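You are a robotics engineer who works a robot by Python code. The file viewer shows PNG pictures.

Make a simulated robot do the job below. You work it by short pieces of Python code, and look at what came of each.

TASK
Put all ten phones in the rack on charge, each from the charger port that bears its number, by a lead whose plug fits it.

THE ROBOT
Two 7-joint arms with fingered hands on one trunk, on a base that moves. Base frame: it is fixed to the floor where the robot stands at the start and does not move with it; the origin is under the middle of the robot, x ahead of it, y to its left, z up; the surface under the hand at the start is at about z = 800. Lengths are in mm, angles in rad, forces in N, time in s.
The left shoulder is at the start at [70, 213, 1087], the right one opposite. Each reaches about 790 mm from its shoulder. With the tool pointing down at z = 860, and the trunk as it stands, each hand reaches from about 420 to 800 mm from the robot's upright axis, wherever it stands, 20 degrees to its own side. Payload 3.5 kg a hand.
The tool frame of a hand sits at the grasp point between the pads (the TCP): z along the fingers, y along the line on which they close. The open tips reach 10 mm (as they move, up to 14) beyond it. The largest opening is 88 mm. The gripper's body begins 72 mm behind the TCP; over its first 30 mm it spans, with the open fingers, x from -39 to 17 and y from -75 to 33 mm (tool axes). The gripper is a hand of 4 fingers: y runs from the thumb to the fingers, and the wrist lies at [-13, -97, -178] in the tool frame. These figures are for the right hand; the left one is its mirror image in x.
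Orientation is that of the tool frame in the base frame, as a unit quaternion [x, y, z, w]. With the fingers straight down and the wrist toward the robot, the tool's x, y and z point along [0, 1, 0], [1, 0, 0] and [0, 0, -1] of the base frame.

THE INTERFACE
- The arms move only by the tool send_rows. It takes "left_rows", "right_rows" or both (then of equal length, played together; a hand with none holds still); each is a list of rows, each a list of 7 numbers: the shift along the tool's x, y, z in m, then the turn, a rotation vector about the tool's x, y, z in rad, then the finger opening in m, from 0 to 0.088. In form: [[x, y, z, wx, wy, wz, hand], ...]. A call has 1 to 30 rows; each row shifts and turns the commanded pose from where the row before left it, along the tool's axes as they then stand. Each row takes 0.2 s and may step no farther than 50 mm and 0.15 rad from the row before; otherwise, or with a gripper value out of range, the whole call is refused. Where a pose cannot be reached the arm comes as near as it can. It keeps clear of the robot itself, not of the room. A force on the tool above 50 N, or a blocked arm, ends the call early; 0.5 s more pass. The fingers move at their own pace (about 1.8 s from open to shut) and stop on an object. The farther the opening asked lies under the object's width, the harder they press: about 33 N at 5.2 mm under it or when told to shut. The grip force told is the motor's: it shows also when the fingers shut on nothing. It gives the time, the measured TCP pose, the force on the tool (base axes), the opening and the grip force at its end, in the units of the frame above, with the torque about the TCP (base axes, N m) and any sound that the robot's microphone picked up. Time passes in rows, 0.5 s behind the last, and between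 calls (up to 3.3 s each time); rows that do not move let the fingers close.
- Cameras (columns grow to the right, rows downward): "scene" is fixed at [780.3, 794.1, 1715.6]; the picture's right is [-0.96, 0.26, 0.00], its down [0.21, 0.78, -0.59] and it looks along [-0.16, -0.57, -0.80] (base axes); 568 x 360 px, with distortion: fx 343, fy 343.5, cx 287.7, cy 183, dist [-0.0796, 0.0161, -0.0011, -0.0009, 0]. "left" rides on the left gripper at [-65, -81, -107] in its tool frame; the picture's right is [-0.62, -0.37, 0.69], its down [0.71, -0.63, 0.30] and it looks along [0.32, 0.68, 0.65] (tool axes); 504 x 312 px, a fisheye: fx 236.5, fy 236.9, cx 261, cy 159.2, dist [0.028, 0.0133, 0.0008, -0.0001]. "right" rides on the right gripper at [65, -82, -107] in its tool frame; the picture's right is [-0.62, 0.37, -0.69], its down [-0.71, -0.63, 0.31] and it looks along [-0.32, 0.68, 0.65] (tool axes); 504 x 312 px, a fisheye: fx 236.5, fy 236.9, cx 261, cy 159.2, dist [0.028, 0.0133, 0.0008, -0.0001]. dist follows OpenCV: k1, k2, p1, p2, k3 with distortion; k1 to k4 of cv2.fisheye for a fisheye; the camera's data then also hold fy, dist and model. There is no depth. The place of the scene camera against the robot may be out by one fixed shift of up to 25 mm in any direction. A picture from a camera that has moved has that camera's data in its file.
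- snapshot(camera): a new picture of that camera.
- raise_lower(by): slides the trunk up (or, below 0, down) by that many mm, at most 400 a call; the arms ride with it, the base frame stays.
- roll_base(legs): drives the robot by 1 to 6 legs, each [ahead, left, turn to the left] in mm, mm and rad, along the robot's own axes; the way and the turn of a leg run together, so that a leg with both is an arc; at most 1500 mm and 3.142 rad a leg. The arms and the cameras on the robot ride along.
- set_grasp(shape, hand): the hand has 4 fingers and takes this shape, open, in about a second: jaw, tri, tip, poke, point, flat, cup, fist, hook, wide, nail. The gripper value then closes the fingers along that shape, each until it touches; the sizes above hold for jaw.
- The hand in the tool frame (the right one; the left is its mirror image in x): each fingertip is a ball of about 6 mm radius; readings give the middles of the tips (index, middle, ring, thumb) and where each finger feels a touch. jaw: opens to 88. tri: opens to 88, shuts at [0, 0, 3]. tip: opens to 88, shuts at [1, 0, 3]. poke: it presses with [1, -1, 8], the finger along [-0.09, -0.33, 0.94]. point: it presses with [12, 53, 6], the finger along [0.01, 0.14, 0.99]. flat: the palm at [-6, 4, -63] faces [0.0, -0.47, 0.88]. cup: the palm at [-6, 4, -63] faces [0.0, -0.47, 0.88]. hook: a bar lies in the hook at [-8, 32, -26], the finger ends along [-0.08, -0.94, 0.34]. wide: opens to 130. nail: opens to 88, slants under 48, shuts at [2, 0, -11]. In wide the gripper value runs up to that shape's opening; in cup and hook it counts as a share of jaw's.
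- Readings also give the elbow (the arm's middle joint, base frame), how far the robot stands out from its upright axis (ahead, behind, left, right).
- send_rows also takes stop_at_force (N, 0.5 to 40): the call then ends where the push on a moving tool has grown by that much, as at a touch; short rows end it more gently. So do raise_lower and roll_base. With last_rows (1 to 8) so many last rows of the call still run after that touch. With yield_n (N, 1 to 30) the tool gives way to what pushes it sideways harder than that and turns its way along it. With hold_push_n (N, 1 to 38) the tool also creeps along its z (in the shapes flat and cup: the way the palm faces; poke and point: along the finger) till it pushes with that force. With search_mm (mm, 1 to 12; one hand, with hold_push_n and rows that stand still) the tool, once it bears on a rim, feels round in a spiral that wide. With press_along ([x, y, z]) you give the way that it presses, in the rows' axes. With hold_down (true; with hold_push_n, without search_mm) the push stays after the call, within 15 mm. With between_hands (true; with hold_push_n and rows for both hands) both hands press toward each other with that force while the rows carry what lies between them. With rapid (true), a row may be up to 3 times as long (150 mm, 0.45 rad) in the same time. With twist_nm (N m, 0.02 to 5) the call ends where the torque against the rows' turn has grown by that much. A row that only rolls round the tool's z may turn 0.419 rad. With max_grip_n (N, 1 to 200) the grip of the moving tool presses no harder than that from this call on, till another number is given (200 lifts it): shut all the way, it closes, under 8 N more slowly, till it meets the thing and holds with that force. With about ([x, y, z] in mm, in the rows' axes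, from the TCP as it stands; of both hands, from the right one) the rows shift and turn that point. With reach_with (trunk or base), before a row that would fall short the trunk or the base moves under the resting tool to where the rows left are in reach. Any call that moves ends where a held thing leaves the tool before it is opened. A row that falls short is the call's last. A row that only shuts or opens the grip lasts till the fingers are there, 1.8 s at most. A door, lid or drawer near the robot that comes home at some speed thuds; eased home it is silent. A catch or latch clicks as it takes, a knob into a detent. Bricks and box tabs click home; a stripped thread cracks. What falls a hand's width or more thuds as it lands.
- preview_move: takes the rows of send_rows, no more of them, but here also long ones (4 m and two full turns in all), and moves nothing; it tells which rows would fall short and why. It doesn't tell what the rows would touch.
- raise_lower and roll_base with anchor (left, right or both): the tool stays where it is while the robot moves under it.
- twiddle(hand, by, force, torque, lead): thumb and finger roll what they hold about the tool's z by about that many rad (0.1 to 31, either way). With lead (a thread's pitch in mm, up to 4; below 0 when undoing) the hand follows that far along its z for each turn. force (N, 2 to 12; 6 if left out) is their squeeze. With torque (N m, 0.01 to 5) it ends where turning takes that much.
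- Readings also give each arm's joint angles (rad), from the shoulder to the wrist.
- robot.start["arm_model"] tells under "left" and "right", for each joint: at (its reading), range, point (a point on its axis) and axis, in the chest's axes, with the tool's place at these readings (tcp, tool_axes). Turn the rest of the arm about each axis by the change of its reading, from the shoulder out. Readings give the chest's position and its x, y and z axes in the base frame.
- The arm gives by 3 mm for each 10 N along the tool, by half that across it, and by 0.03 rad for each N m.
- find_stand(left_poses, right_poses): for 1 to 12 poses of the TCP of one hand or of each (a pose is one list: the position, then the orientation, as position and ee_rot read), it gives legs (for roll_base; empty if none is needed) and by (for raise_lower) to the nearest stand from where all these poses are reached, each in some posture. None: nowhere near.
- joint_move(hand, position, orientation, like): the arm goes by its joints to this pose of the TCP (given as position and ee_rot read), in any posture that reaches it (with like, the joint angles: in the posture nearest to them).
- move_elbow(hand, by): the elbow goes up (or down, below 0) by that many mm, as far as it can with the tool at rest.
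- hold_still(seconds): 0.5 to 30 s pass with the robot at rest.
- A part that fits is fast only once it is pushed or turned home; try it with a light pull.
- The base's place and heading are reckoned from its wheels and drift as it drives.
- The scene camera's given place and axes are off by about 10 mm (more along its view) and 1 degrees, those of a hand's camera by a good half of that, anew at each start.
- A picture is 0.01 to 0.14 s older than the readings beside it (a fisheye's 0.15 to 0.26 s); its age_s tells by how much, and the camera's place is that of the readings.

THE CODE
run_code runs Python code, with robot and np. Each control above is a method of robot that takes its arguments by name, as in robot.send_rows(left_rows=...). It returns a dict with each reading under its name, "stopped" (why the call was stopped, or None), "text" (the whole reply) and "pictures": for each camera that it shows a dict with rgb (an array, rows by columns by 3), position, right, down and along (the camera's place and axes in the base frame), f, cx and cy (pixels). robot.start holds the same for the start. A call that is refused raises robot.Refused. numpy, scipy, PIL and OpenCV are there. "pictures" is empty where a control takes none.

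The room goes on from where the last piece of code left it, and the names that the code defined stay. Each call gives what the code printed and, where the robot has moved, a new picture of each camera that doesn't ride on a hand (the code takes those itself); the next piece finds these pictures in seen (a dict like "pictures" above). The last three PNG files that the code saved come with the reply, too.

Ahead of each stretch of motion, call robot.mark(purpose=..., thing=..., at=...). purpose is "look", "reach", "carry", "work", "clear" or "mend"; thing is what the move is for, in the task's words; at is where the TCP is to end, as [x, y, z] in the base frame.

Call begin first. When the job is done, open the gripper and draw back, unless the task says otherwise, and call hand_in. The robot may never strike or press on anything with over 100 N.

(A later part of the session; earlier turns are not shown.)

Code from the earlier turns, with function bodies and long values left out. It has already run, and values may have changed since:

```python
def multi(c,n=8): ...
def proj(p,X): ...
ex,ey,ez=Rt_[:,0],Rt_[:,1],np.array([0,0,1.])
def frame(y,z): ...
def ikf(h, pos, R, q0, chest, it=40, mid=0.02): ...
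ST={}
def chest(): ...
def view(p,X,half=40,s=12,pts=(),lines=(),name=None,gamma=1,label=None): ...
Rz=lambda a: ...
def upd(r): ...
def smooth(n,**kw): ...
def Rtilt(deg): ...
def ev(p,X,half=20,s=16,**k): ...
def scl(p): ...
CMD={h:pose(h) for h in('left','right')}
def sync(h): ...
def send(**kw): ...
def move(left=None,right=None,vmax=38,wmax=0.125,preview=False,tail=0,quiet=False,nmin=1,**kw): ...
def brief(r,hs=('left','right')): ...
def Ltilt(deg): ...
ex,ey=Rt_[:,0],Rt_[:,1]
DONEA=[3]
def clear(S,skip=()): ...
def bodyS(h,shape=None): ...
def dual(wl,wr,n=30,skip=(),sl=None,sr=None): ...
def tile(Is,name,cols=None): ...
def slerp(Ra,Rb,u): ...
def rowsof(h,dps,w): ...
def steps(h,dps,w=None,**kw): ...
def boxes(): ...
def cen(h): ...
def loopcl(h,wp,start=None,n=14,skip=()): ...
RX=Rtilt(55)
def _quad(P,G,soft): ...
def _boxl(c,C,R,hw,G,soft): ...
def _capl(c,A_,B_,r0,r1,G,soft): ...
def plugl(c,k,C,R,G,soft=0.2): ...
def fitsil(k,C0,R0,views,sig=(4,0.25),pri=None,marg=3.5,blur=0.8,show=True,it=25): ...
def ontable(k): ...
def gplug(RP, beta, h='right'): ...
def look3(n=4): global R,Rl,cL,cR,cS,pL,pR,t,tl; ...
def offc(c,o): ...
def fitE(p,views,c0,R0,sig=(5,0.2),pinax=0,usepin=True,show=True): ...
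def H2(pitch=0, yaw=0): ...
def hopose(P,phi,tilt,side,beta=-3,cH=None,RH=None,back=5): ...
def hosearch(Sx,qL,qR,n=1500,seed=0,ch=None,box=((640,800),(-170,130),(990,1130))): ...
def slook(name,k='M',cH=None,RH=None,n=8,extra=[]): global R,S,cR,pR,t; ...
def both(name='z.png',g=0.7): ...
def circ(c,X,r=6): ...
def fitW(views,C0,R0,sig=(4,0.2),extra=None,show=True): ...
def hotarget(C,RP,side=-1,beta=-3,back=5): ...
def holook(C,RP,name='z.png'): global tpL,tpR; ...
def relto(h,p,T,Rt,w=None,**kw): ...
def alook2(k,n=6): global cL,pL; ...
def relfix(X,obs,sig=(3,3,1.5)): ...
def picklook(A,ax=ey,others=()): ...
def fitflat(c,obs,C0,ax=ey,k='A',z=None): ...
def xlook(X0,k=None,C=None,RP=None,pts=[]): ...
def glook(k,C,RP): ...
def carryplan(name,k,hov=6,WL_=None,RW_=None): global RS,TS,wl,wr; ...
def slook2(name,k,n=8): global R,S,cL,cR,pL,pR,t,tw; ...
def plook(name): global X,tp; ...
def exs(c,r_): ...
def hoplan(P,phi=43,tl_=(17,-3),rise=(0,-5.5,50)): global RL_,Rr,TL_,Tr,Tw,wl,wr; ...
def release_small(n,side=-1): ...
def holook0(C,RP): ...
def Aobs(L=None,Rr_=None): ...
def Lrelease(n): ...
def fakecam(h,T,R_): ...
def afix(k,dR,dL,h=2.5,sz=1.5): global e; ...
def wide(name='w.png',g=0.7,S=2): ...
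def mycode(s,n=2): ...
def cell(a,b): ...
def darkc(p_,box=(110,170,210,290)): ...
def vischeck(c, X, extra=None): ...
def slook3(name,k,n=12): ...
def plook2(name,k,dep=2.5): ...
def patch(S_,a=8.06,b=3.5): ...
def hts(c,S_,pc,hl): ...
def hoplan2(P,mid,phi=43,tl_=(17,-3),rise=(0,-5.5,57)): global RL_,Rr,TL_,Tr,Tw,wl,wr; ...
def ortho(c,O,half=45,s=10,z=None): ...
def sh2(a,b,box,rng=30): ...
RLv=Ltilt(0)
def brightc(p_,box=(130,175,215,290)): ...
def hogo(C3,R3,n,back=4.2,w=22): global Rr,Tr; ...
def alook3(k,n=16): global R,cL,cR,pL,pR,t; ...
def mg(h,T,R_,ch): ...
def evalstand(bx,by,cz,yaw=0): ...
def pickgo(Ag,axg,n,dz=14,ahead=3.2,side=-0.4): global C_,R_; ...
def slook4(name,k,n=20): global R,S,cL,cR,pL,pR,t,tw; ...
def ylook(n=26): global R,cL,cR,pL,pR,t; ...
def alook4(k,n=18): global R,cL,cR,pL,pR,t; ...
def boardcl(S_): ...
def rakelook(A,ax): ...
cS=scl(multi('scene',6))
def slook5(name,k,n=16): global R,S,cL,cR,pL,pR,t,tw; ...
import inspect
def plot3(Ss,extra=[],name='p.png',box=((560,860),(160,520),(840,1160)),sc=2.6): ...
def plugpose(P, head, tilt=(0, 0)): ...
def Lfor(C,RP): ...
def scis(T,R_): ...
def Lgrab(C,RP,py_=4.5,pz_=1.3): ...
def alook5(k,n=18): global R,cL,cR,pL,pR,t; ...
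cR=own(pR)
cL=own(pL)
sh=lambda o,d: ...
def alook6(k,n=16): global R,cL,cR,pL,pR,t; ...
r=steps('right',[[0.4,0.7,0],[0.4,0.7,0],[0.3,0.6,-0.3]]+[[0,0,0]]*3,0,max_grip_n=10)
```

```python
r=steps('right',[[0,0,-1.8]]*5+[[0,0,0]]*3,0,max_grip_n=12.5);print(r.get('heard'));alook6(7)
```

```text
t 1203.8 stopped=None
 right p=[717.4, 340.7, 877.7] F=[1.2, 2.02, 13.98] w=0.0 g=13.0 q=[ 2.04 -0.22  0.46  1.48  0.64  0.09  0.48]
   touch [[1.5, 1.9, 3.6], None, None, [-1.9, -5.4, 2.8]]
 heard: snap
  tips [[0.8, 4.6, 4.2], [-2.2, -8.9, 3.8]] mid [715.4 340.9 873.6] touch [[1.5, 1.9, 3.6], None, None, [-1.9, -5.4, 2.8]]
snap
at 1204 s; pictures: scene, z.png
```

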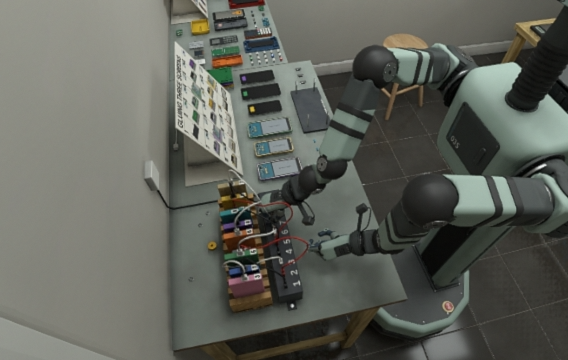

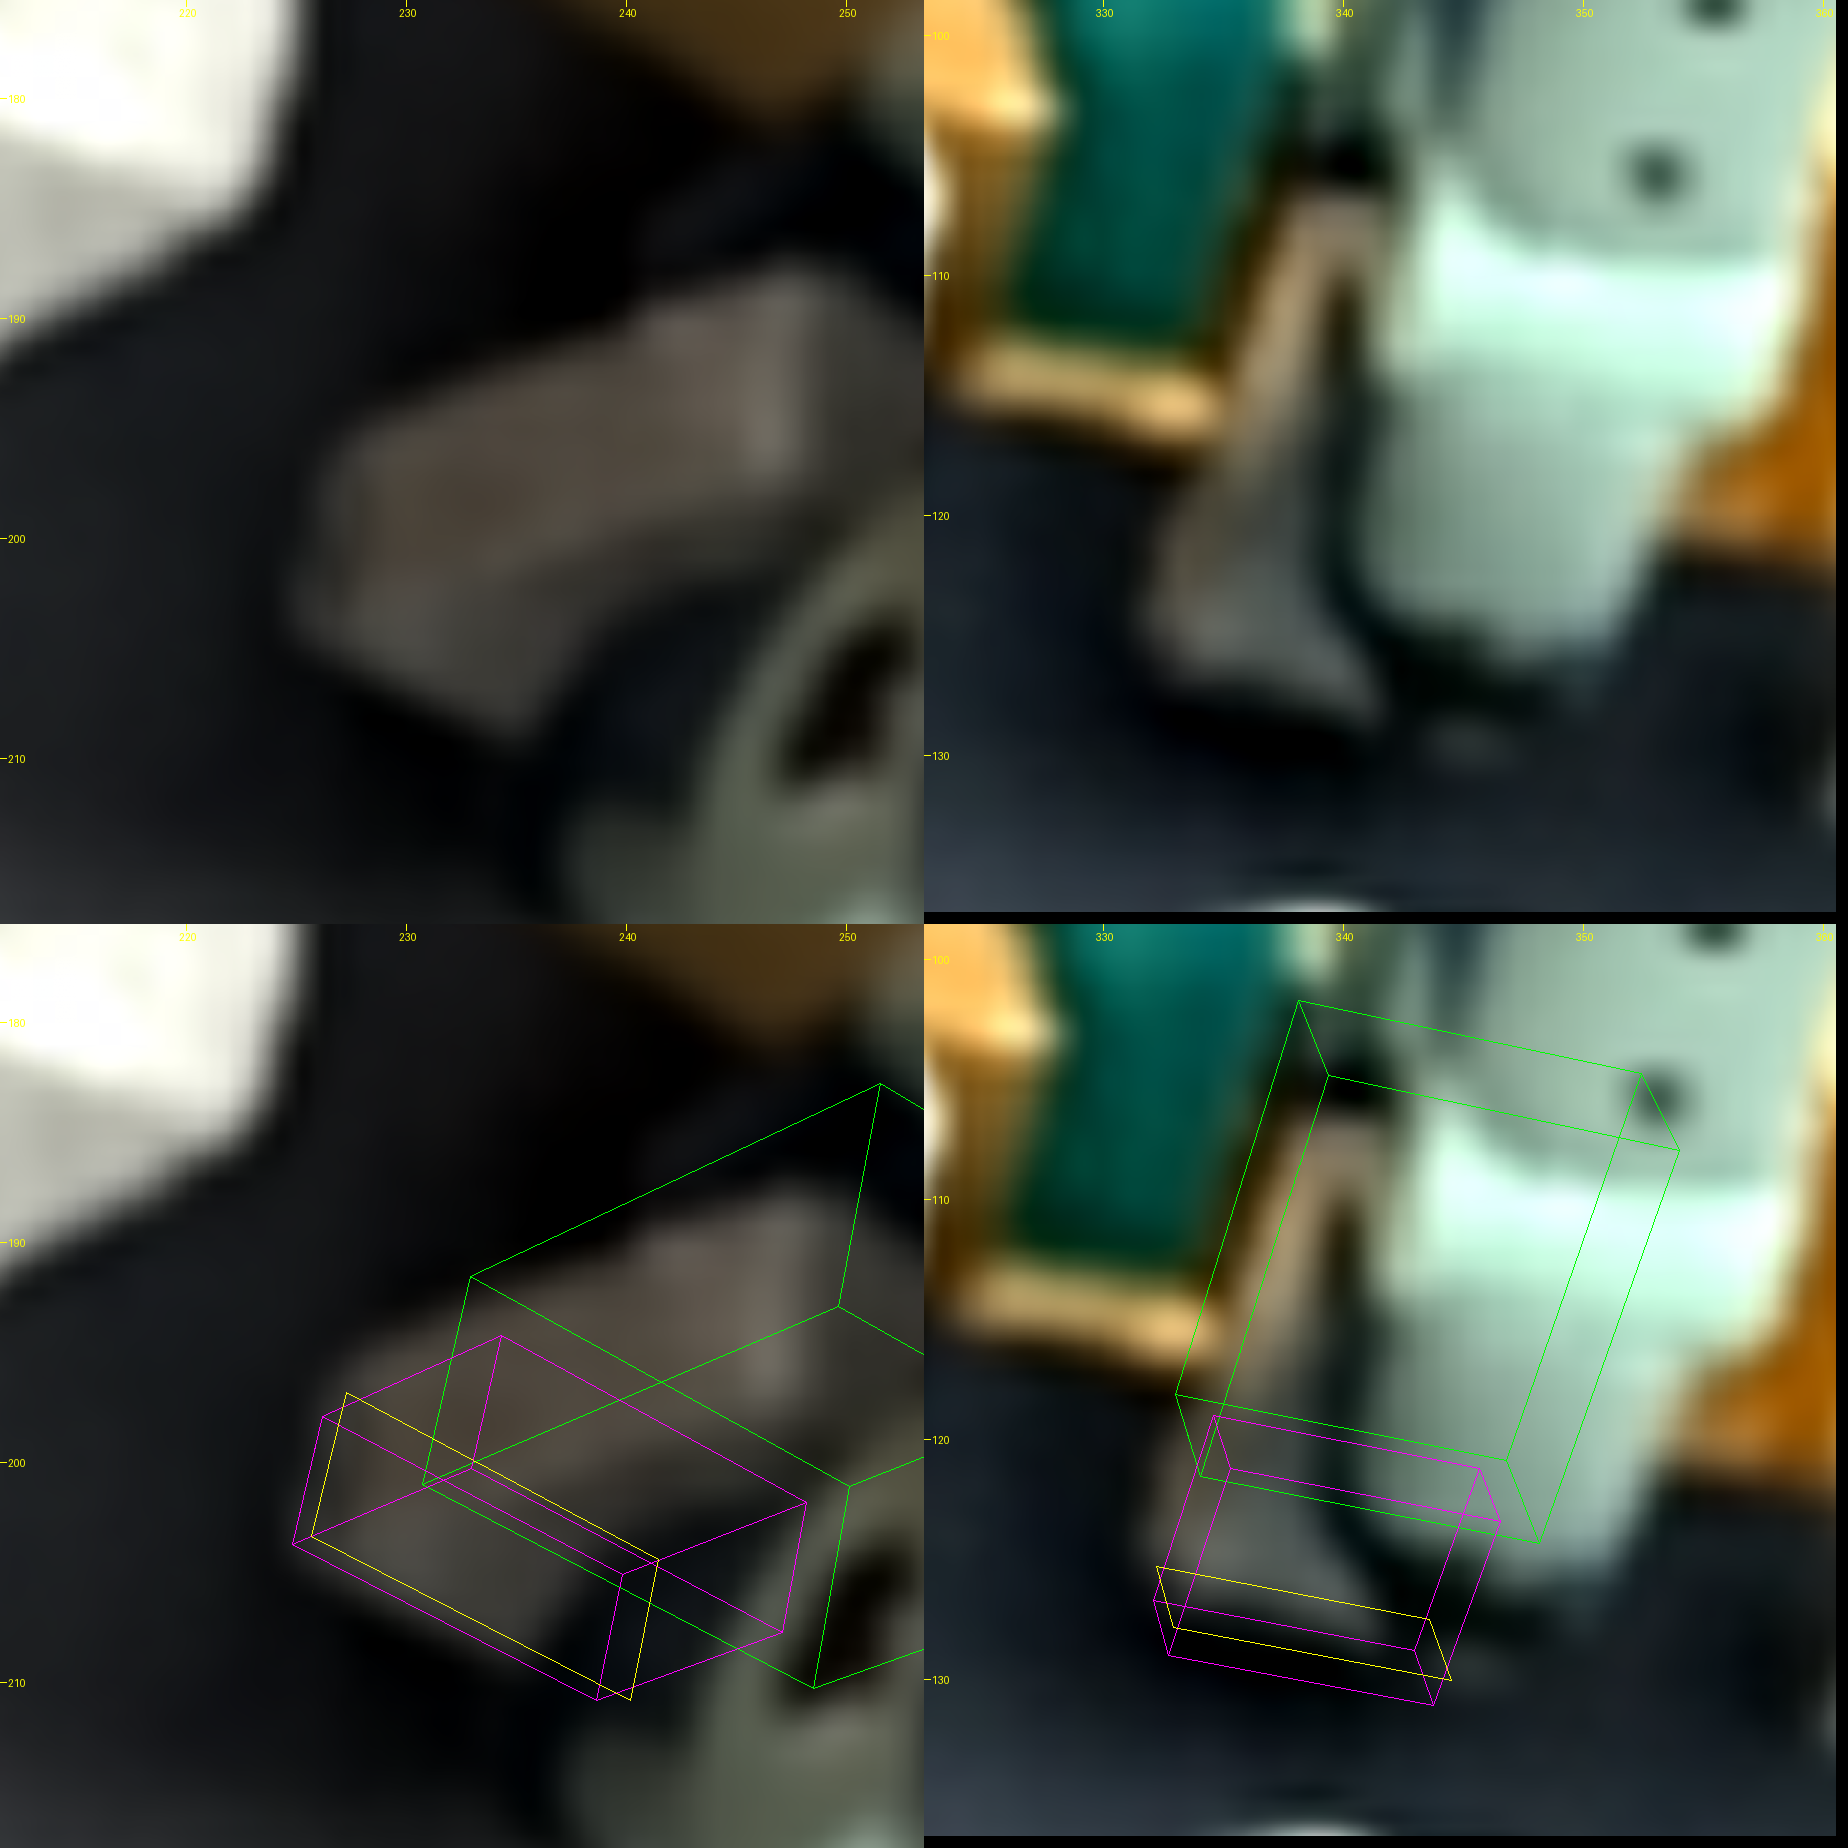

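```python
DONEA.append(7)
p0,R0=CMD['right'];pl0,Rl0=CMD['left'];print(p0,pl0,RX,RLv,chest())
print({k:v for k,v in ST.items() if 'stand' in k or 'out' in k or 'robot' in k or 'elbow' in k})
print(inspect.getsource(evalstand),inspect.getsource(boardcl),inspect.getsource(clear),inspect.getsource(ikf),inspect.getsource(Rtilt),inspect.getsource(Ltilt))
print(r['text'])
```

```text
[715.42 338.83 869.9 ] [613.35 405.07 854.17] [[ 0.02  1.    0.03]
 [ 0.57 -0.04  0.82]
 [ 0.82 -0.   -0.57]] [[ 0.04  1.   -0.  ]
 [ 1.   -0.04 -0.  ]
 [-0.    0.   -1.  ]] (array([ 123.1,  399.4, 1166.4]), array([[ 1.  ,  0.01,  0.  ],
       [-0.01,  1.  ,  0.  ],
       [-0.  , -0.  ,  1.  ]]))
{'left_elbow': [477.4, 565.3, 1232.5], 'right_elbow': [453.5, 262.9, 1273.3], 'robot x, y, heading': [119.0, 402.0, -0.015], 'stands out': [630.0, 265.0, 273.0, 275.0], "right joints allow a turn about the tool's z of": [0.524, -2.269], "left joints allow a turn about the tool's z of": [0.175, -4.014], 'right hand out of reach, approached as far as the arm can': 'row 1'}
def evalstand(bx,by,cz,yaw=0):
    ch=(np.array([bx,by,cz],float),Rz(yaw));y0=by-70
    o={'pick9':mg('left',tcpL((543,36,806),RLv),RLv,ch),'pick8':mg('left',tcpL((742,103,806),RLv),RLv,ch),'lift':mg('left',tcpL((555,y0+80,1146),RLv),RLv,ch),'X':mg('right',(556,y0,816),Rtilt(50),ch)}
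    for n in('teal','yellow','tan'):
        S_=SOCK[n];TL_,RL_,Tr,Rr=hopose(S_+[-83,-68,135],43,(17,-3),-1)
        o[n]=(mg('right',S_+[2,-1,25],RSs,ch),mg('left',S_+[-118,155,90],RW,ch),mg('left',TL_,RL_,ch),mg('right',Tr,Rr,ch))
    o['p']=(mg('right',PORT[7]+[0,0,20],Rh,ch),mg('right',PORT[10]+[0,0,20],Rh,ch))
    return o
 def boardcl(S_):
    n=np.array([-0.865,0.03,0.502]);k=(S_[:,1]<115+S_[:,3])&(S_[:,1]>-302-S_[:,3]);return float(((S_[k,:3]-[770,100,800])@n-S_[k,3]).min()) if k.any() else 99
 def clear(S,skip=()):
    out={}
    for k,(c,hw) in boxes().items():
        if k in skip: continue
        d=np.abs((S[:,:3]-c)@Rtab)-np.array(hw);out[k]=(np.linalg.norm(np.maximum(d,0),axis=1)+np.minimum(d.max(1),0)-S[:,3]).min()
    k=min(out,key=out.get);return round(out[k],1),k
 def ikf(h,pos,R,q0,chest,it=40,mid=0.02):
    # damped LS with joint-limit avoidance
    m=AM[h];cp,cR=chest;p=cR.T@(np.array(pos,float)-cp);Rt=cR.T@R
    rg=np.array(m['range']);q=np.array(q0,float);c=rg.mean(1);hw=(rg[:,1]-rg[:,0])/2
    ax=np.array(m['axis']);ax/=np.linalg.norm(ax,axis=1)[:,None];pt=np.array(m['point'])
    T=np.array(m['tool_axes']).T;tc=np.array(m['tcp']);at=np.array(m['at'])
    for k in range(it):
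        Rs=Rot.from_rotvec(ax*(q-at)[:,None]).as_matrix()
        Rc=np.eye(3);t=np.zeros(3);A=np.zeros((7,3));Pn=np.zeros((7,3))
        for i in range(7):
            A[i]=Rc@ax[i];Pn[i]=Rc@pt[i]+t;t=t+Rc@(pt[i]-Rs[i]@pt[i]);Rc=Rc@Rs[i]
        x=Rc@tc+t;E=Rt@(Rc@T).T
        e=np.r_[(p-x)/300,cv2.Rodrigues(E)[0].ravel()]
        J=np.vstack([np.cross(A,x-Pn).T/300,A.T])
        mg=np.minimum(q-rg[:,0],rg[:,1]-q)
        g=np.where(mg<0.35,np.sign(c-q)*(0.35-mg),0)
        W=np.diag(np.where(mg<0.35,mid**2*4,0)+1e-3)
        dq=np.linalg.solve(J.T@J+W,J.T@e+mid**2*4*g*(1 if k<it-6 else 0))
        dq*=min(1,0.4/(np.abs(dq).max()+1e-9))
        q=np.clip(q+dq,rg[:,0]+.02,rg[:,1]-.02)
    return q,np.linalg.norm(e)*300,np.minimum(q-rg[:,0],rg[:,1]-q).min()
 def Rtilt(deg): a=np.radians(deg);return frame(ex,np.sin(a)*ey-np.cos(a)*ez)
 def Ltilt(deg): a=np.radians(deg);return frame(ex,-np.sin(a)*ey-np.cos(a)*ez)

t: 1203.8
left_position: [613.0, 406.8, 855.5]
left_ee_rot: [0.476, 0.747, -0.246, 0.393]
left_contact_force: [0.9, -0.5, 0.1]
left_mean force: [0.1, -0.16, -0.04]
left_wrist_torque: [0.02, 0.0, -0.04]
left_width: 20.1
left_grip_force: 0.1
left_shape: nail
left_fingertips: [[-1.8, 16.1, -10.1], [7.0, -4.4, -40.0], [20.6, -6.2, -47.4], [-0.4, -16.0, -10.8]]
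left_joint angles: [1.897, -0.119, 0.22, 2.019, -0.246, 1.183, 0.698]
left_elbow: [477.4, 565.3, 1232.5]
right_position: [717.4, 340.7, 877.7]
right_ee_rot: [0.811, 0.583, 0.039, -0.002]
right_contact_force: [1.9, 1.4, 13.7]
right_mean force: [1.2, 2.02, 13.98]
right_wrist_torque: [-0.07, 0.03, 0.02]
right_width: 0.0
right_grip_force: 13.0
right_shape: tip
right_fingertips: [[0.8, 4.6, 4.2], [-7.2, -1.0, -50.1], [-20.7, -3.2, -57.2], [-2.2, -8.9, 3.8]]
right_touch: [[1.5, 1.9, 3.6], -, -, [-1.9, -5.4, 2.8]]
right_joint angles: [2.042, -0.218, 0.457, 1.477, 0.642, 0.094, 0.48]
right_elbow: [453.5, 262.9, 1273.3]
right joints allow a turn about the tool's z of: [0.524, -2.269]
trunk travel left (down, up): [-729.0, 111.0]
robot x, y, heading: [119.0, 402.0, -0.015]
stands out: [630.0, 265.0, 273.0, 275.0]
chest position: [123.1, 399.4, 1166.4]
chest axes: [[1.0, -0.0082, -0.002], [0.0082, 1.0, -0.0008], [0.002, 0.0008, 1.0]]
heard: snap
at 1204 s; pictures: none, as the robot has not moved
```

```python
RV=frame(ex,-ez)
p1=p0+[0.6,0.6,9];sv=dict(CMD);CMD['right']=(p1,R0)
wr=[(np.array([714,335,897.]),R0,16),(np.array([703,327,905.]),R0,16),(np.array([664,316,913.]),R0,16),(np.array([612,272,942.]),slerp(R0,RV,.6),16),(np.array([560,190,975.]),RV,16)]
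wl=[(np.array([590,425,880.]),slerp(Rl0,RLv,.15),19),(np.array([545,465,920.]),slerp(Rl0,RLv,.6),19),(np.array([505,490,945.]),RLv,19)]
T=dual(wl,wr);print(loopcl('right',wr,n=20),loopcl('left',wl));CMD.update(sv)
tx=move(left=wl,right=wr,preview=True,nmin=18)
```

```text
mutual 73 at 15; dist [124. 144. 150. 153. 169. 187. 206. 231. 256. 281. 306.]
  left clear 34.3 ('charger', 0.0) ikerr 0.0 margin 0.03 [ 2.68 -0.26  0.47  2.49  0.33  0.43  0.56]
  right clear -4.3 ('A7', 0.0) ikerr 0.0 margin 0.14 [ 2.66  0.34  0.27  2.37  0.43  0.32 -0.03]
[-12, -12, -9, -11, -2, 10, 19, 27, 37, 48, 60, 71, 83, 94, 105, 117, 129, 141, 153, 165] [80, 73, 69, 68, 69, 71, 75, 79, 84, 90, 96, 103, 110, 117]
18 every row is in reach
left fingertips at the last pose, as now bent (base frame): [[523.0, 489.0, 955.0], [503.0, 499.0, 985.0], [501.0, 513.0, 992.0], [491.0, 491.0, 956.0]]
right fingertips at the last pose, as now bent (base frame): [[565.0, 193.0, 971.0], [558.0, 185.0, 1025.0], [556.0, 171.0, 1031.0], [550.0, 189.0, 972.0]]
at 1204 s; pictures: scene
```

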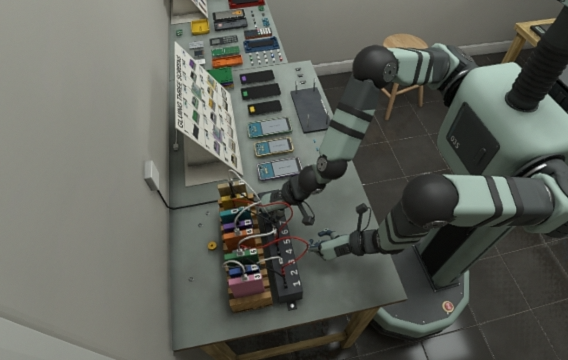

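```python
robot.mark(purpose='clear',thing='large plug in charger port 7',at=[575,190,965])
r=send(right_rows=rowsof('right',[[0.3,0.4,4],[0.2,0.2,3]],0)+rowsof('right',[[0.1,0,2.5],[0,0,2.5]],16));print(r.get('heard'))
r=move(right=[(np.array([715,336,896.]),R0,16),(np.array([704,327,905.]),R0,16),(np.array([678,319,910.]),R0,16)],nmin=8,tail=1);print(r.get('heard'))
look3(3);wide()
```

```text
None
t 1207.2 stopped=None
 right p=[678.0, 319.5, 910.3] F=[-0.4, -0.5, 0.2] w=17.8 g=0.1 q=[ 2.21 -0.14  0.5   1.75  0.66  0.15  0.54]
  err right [0.  0.5 0.3] [-0.3 -0.1 -0. ]
None
at 1207 s; pictures: scene, w.png
```

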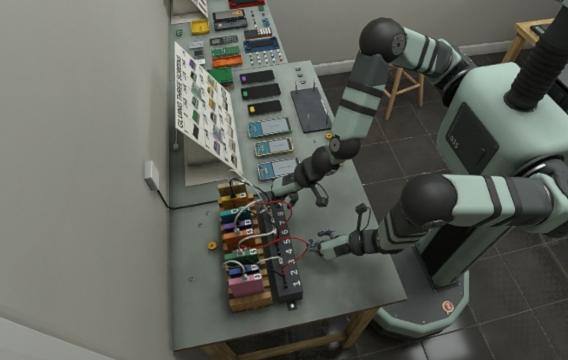

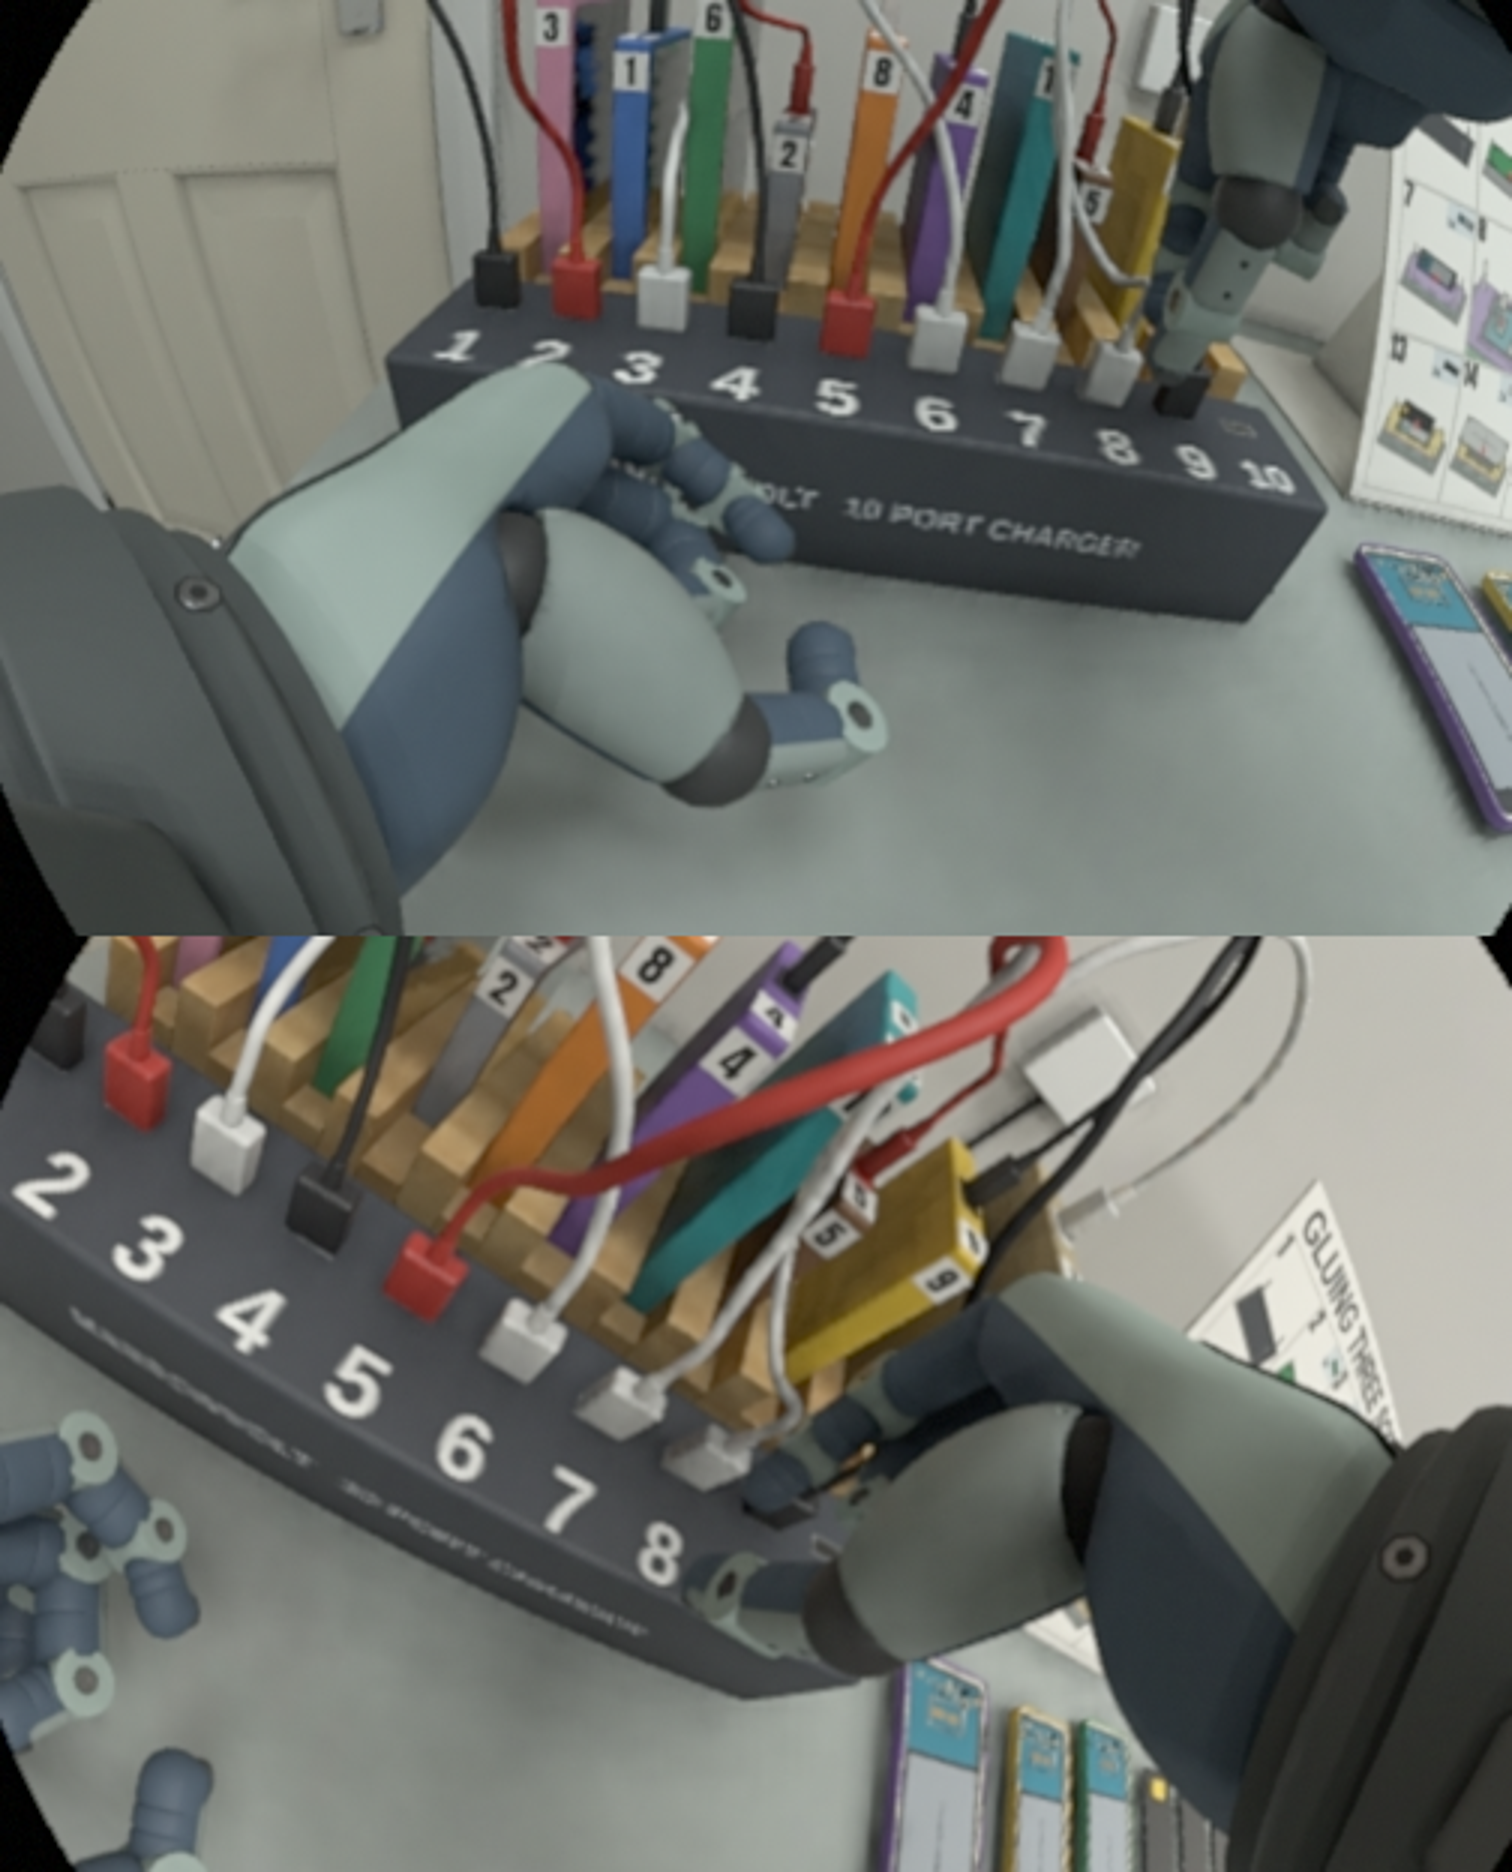

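```python
wr=[(np.array([655,310,916.]),R0,16),(np.array([612,268,942.]),slerp(R0,RV,.6),16),(np.array([578,190,968.]),RV,16)]
wl=[(np.array([595,428,880.]),slerp(Rl0,RLv,.15),19),(np.array([560,470,915.]),slerp(Rl0,RLv,.6),19),(np.array([535,505,938.]),RLv,19)]
T=dual(wl,wr)
r=smooth(14,left=wl,right=wr,tail=2);print(r.get('heard'))
look3(6);wide();cS7,cR7,cL7=cS,cR,cL
tile([view(cS,(255,215),52,9,gamma=0.8),view(cS,(225,70),75,6,gamma=0.8)],'z.png',2)
```

```text
mutual 59 at 8; dist [121. 131. 146. 163. 181. 200. 224. 248. 271. 295. 319.]
  left clear 34.3 ('charger', 0.0) ikerr 0.0 margin 0.11 [ 2.62 -0.25  0.33  2.41  0.2   0.43  0.42]
  right clear 20.6 ('A8', 0.0) ikerr 0.0 margin 0.21 [ 2.61  0.33  0.27  2.31  0.41  0.31 -0.05]
t 1211.2 stopped=None
 left p=[536.2, 505.0, 939.7] F=[-0.25, -0.06, -0.34] w=20.1 g=0.1 q=[ 2.6  -0.15  0.39  2.41  0.32  0.44  0.39]
 right p=[576.0, 192.4, 968.2] F=[0.48, 0.14, 0.1] w=17.8 g=0.0 q=[ 2.62  0.32  0.27  2.31  0.41  0.32 -0.04]
  err left [1.2 0.  1.7] [ 0.2 -0.4 -0.6]
  err right [-2.   2.4  0.2] [ 0.2 -0.2 -0. ]
None
at 1211 s; pictures: scene, w.png, z.png
```

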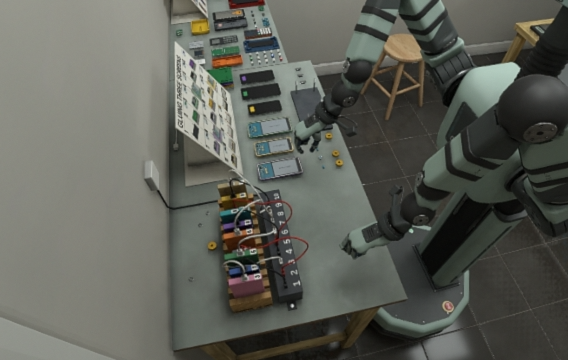

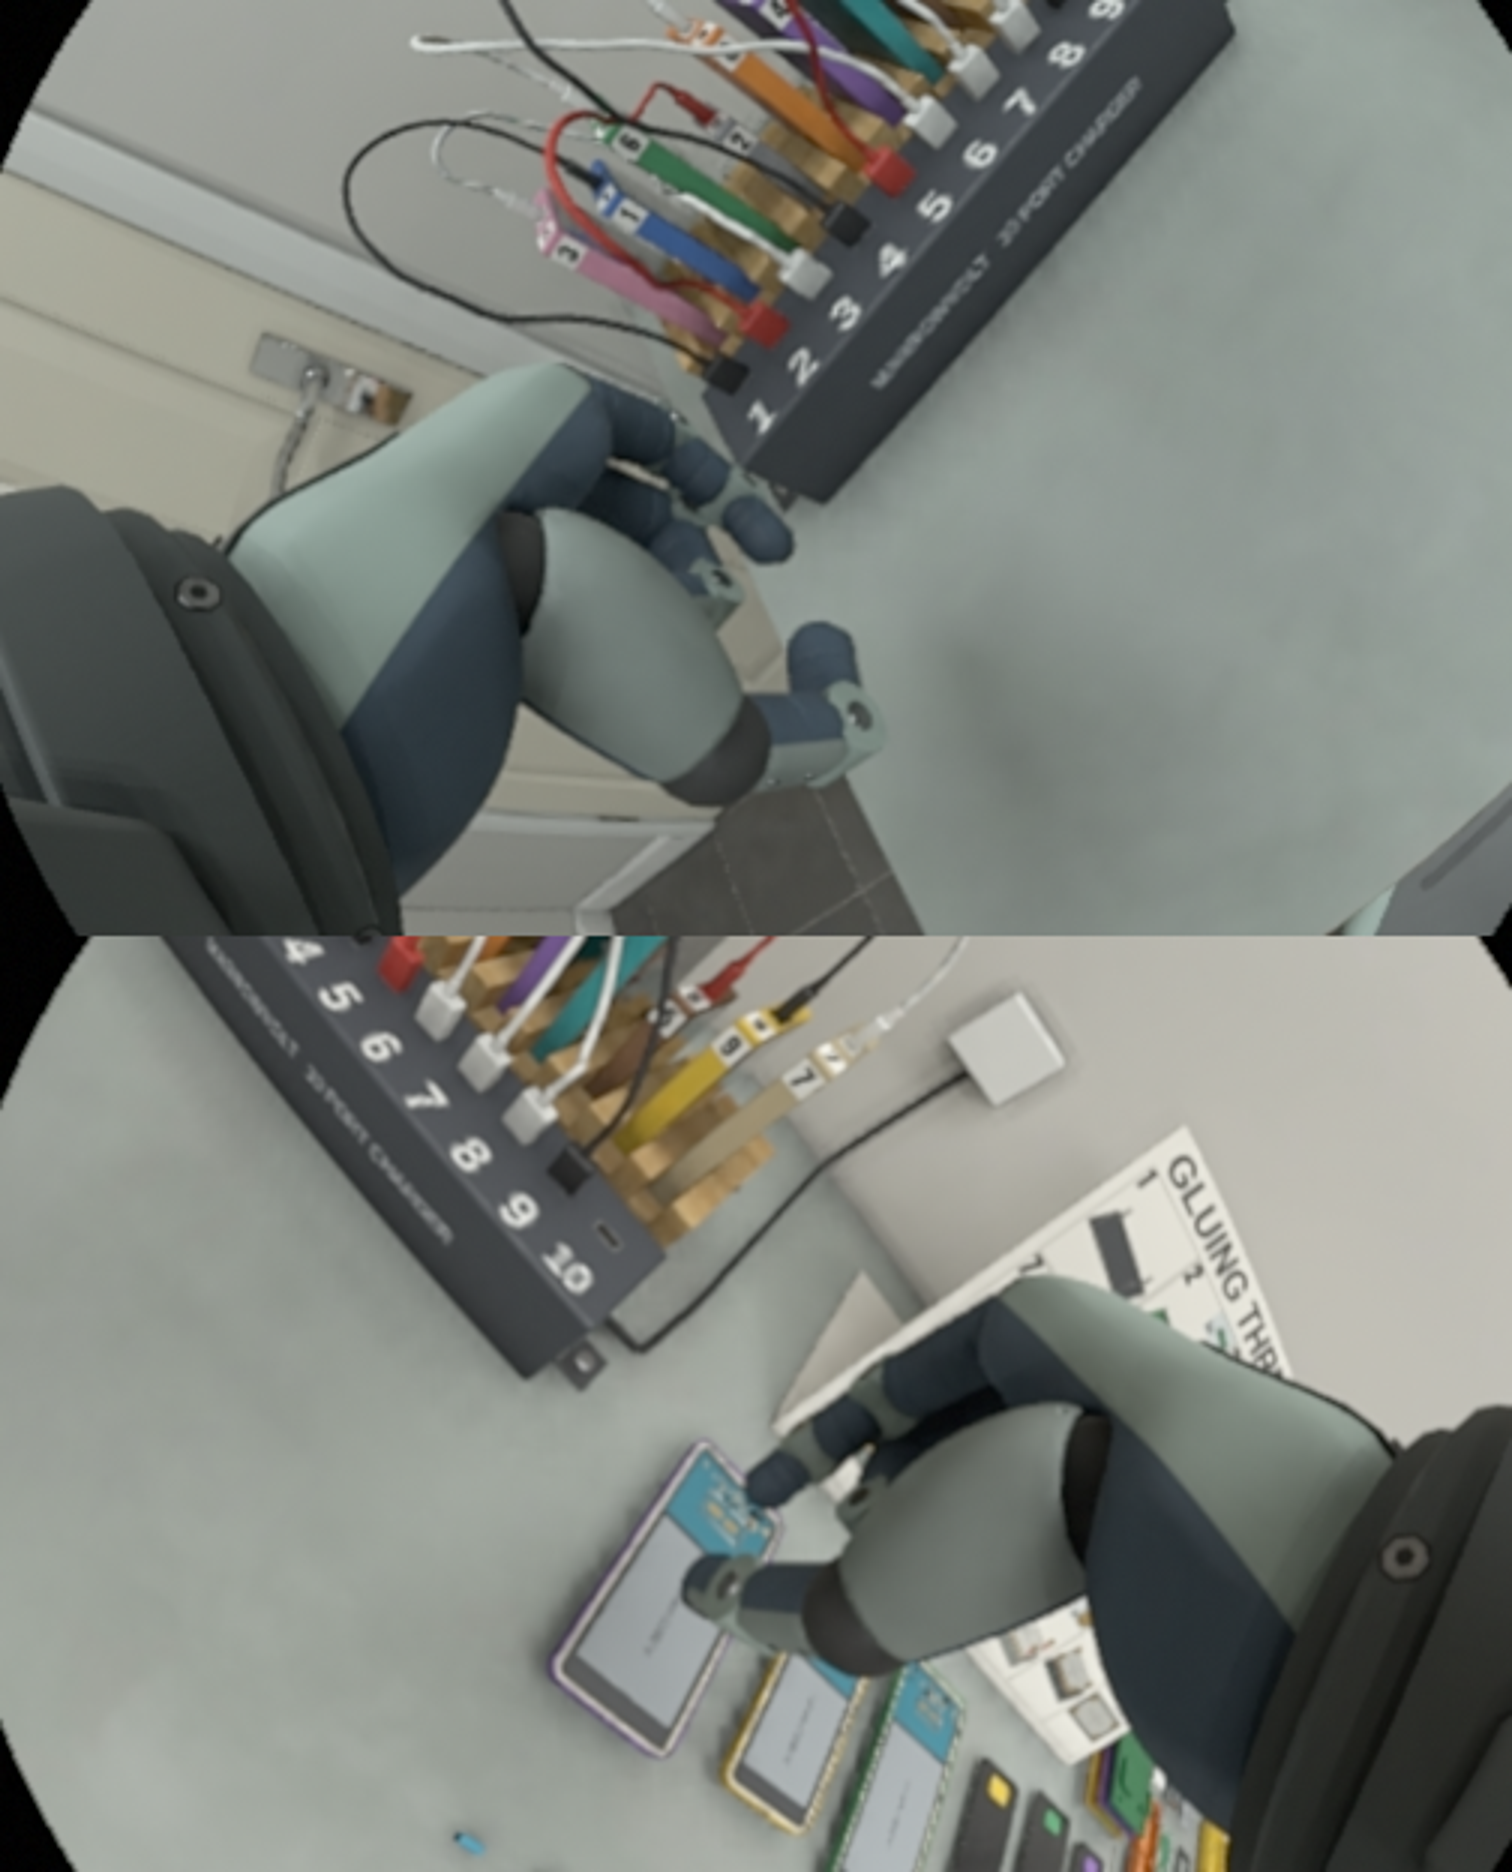

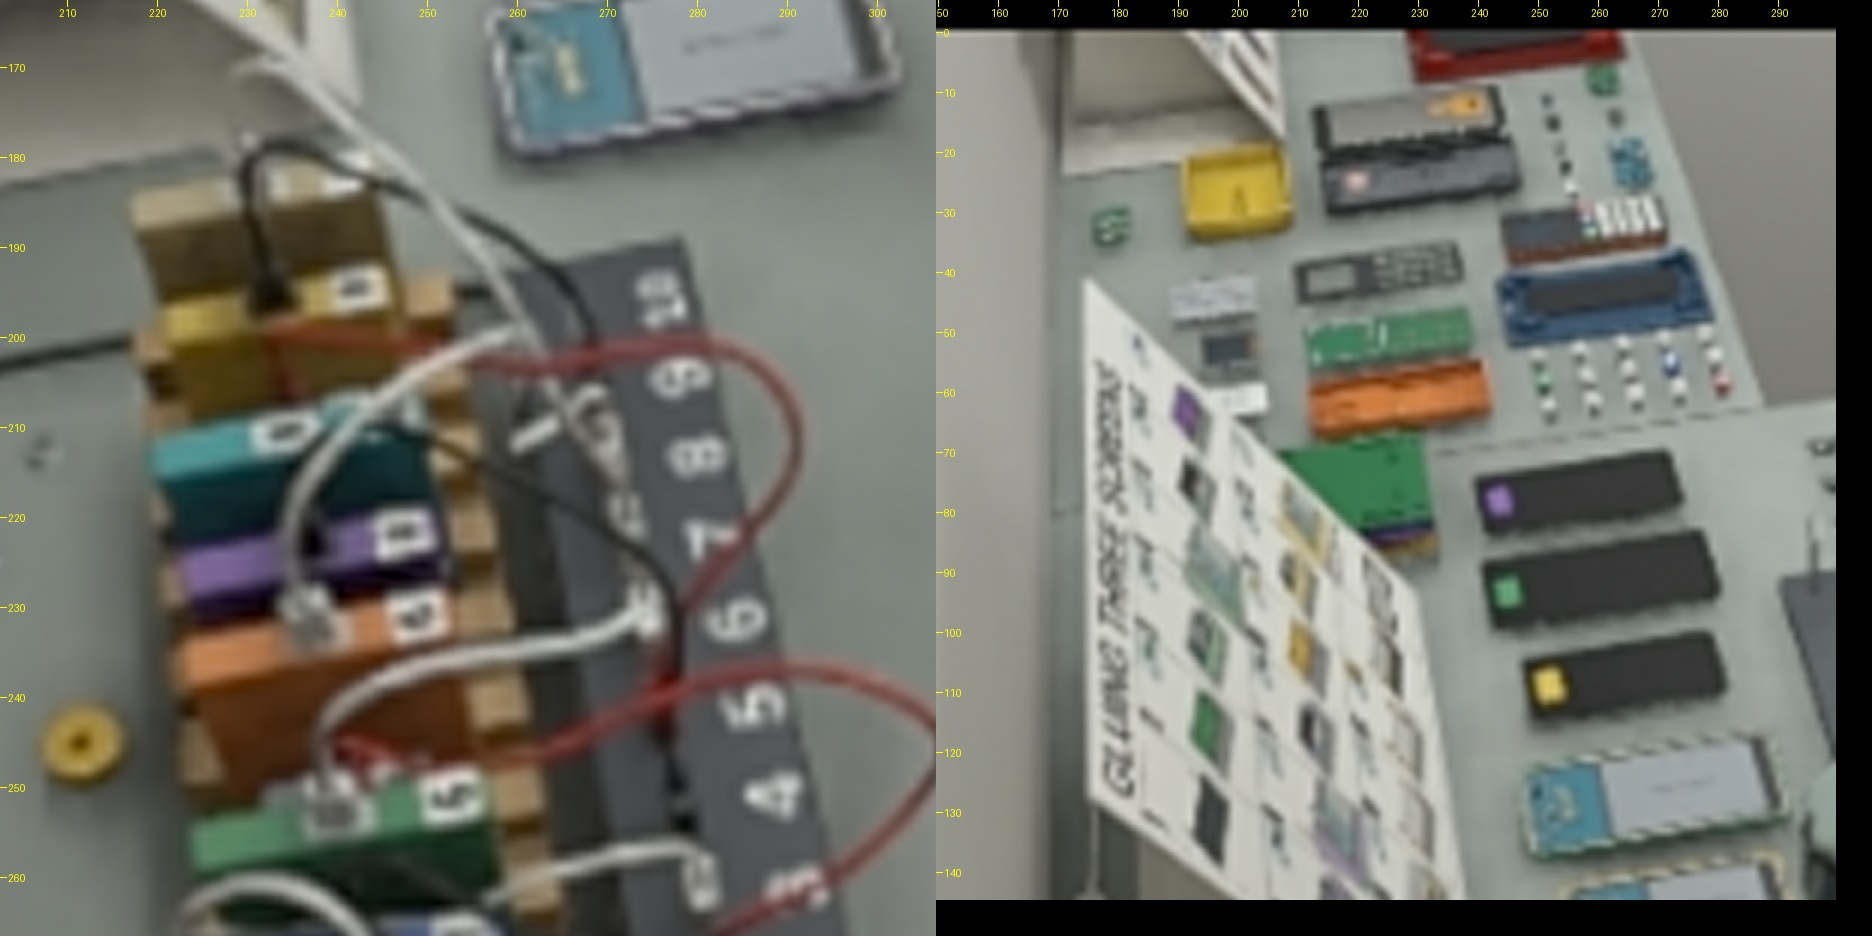

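```python
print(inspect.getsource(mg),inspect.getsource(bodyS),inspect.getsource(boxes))
def Rfwd(tilt,yaw=0):
    a=np.radians(tilt);return Rz(np.radians(yaw))@frame(np.cos(a)*ex+np.sin(a)*ez,np.sin(a)*ex-np.cos(a)*ez)
for bx in (180,220,250):
  for by in (-150,-200,-250):
    for cz in (1166,1100):
        ch=(np.array([bx,by,cz],float),np.eye(3))
        print(bx,by,cz,[mg('right',(965,-415,808),Rfwd(ti,yw),ch) for ti,yw in ((0,0),(20,0),(35,0),(0,60),(0,90))],mg('right',(880,-430,800),Rfwd(0),ch),mg('right',(800,-480,1170),Rfwd(0),ch))
cS=scl(multi('scene',16));tile([ev(cS,(176,140),16,30),view(cS,(185,110),50,9,gamma=0.8)],'z.png',2)
```

```text
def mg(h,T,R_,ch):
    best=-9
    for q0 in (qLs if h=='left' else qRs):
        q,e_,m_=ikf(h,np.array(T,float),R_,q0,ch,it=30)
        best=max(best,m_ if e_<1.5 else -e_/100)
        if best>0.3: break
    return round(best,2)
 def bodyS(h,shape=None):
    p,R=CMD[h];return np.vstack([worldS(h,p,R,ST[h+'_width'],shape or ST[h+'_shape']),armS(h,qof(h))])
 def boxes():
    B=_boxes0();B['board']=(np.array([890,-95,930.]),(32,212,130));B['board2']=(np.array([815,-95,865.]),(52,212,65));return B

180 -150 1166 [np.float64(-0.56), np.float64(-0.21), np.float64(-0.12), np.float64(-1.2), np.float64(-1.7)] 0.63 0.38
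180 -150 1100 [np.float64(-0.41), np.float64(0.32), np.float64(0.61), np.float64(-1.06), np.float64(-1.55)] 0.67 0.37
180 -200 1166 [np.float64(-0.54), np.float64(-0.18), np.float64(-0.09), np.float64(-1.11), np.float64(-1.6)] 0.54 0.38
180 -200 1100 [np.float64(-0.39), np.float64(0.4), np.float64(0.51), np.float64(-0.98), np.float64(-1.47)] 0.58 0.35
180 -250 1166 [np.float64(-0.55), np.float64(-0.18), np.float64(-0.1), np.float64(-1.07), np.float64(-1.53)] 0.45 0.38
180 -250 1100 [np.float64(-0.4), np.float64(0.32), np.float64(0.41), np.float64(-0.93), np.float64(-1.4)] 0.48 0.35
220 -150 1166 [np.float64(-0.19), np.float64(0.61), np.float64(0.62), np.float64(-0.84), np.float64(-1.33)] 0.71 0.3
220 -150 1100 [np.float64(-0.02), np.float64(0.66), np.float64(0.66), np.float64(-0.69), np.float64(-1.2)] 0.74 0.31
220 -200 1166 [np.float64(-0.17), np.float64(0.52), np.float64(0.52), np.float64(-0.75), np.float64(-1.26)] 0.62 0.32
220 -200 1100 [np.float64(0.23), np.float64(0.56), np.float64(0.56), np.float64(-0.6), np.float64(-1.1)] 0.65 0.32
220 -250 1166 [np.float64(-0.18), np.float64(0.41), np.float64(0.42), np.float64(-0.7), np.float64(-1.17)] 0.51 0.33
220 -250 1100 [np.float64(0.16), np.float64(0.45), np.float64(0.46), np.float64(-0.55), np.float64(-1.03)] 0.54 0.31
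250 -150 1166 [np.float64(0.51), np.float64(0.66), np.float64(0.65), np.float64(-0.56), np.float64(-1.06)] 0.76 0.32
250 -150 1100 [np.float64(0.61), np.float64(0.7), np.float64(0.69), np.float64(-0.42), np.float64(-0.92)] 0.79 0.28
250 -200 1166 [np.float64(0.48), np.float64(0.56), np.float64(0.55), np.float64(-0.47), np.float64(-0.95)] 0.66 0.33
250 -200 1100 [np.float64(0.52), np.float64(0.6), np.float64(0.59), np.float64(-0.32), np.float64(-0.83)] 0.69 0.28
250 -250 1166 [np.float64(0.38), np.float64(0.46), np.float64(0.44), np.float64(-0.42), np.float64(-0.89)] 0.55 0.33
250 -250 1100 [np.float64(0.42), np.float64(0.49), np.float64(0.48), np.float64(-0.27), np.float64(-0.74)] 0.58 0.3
at 1211 s; pictures: z.png
```

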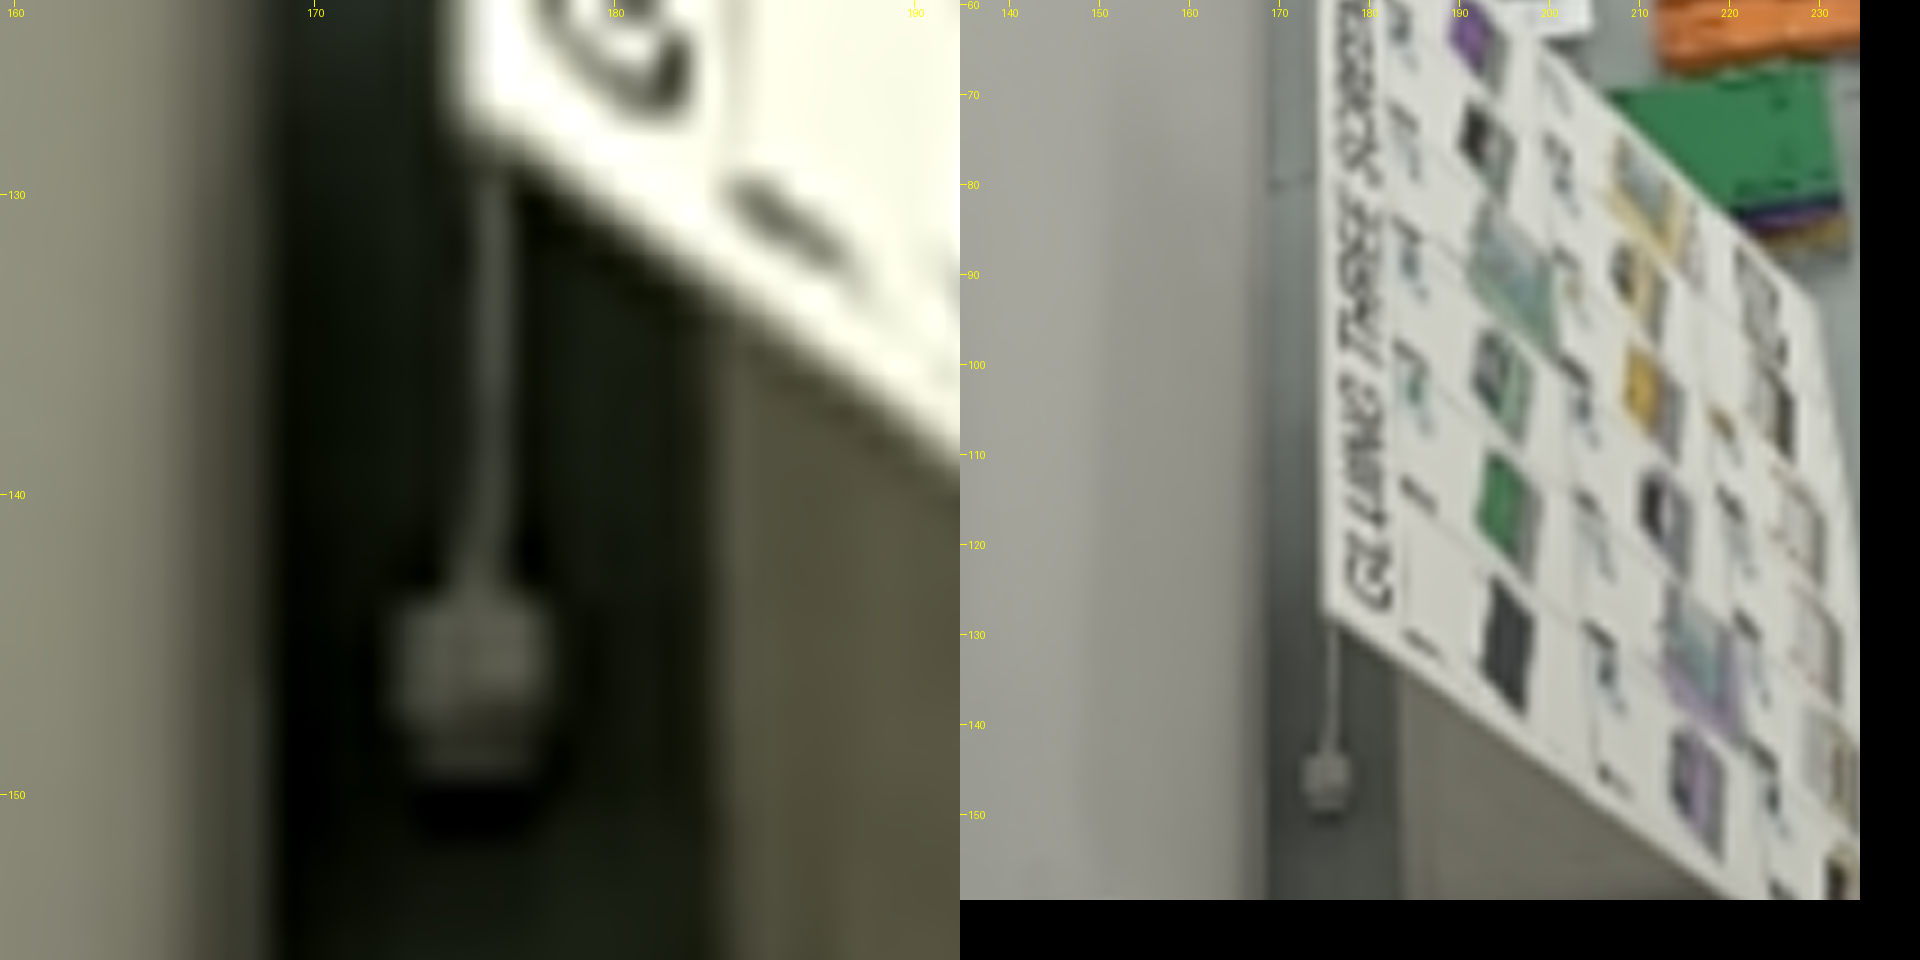

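```python
robot.mark(purpose='reach',thing='small plug of the last white lead (for phone 10)',at=[958,-415,805])
r=upd(robot.roll_base(legs=[[138,-555,0]]));brief(r);print(r['robot x, y, heading'],r['chest position'],r.get('heard'));sync('left');sync('right')
look3(10);wide()
X0=np.array([950,-400,803.]);print(proj(cR,X0),proj(cL,X0))
tile([view(cR,X0,60,8,gamma=0.8),view(cR,X0,25,19,gamma=0.8)],'z.png',2)
```

```text
t 1214.7 stopped=None
 left p=[675.3, -36.9, 938.9] F=[-0.4, 0.3, 0.7] w=20.1 g=0.0 q=[ 2.6  -0.15  0.39  2.41  0.32  0.44  0.39]
 right p=[716.4, -351.3, 968.3] F=[-0.1, -0.2, 0.1] w=17.8 g=0.2 q=[ 2.62  0.32  0.27  2.31  0.41  0.32 -0.04]
[257.7, -146.6, -0.004] [261.6, -146.2, 1164.3] None
[253.59 134.79] [374.59 -32.09]
at 1215 s; pictures: scene, w.png, z.png
```

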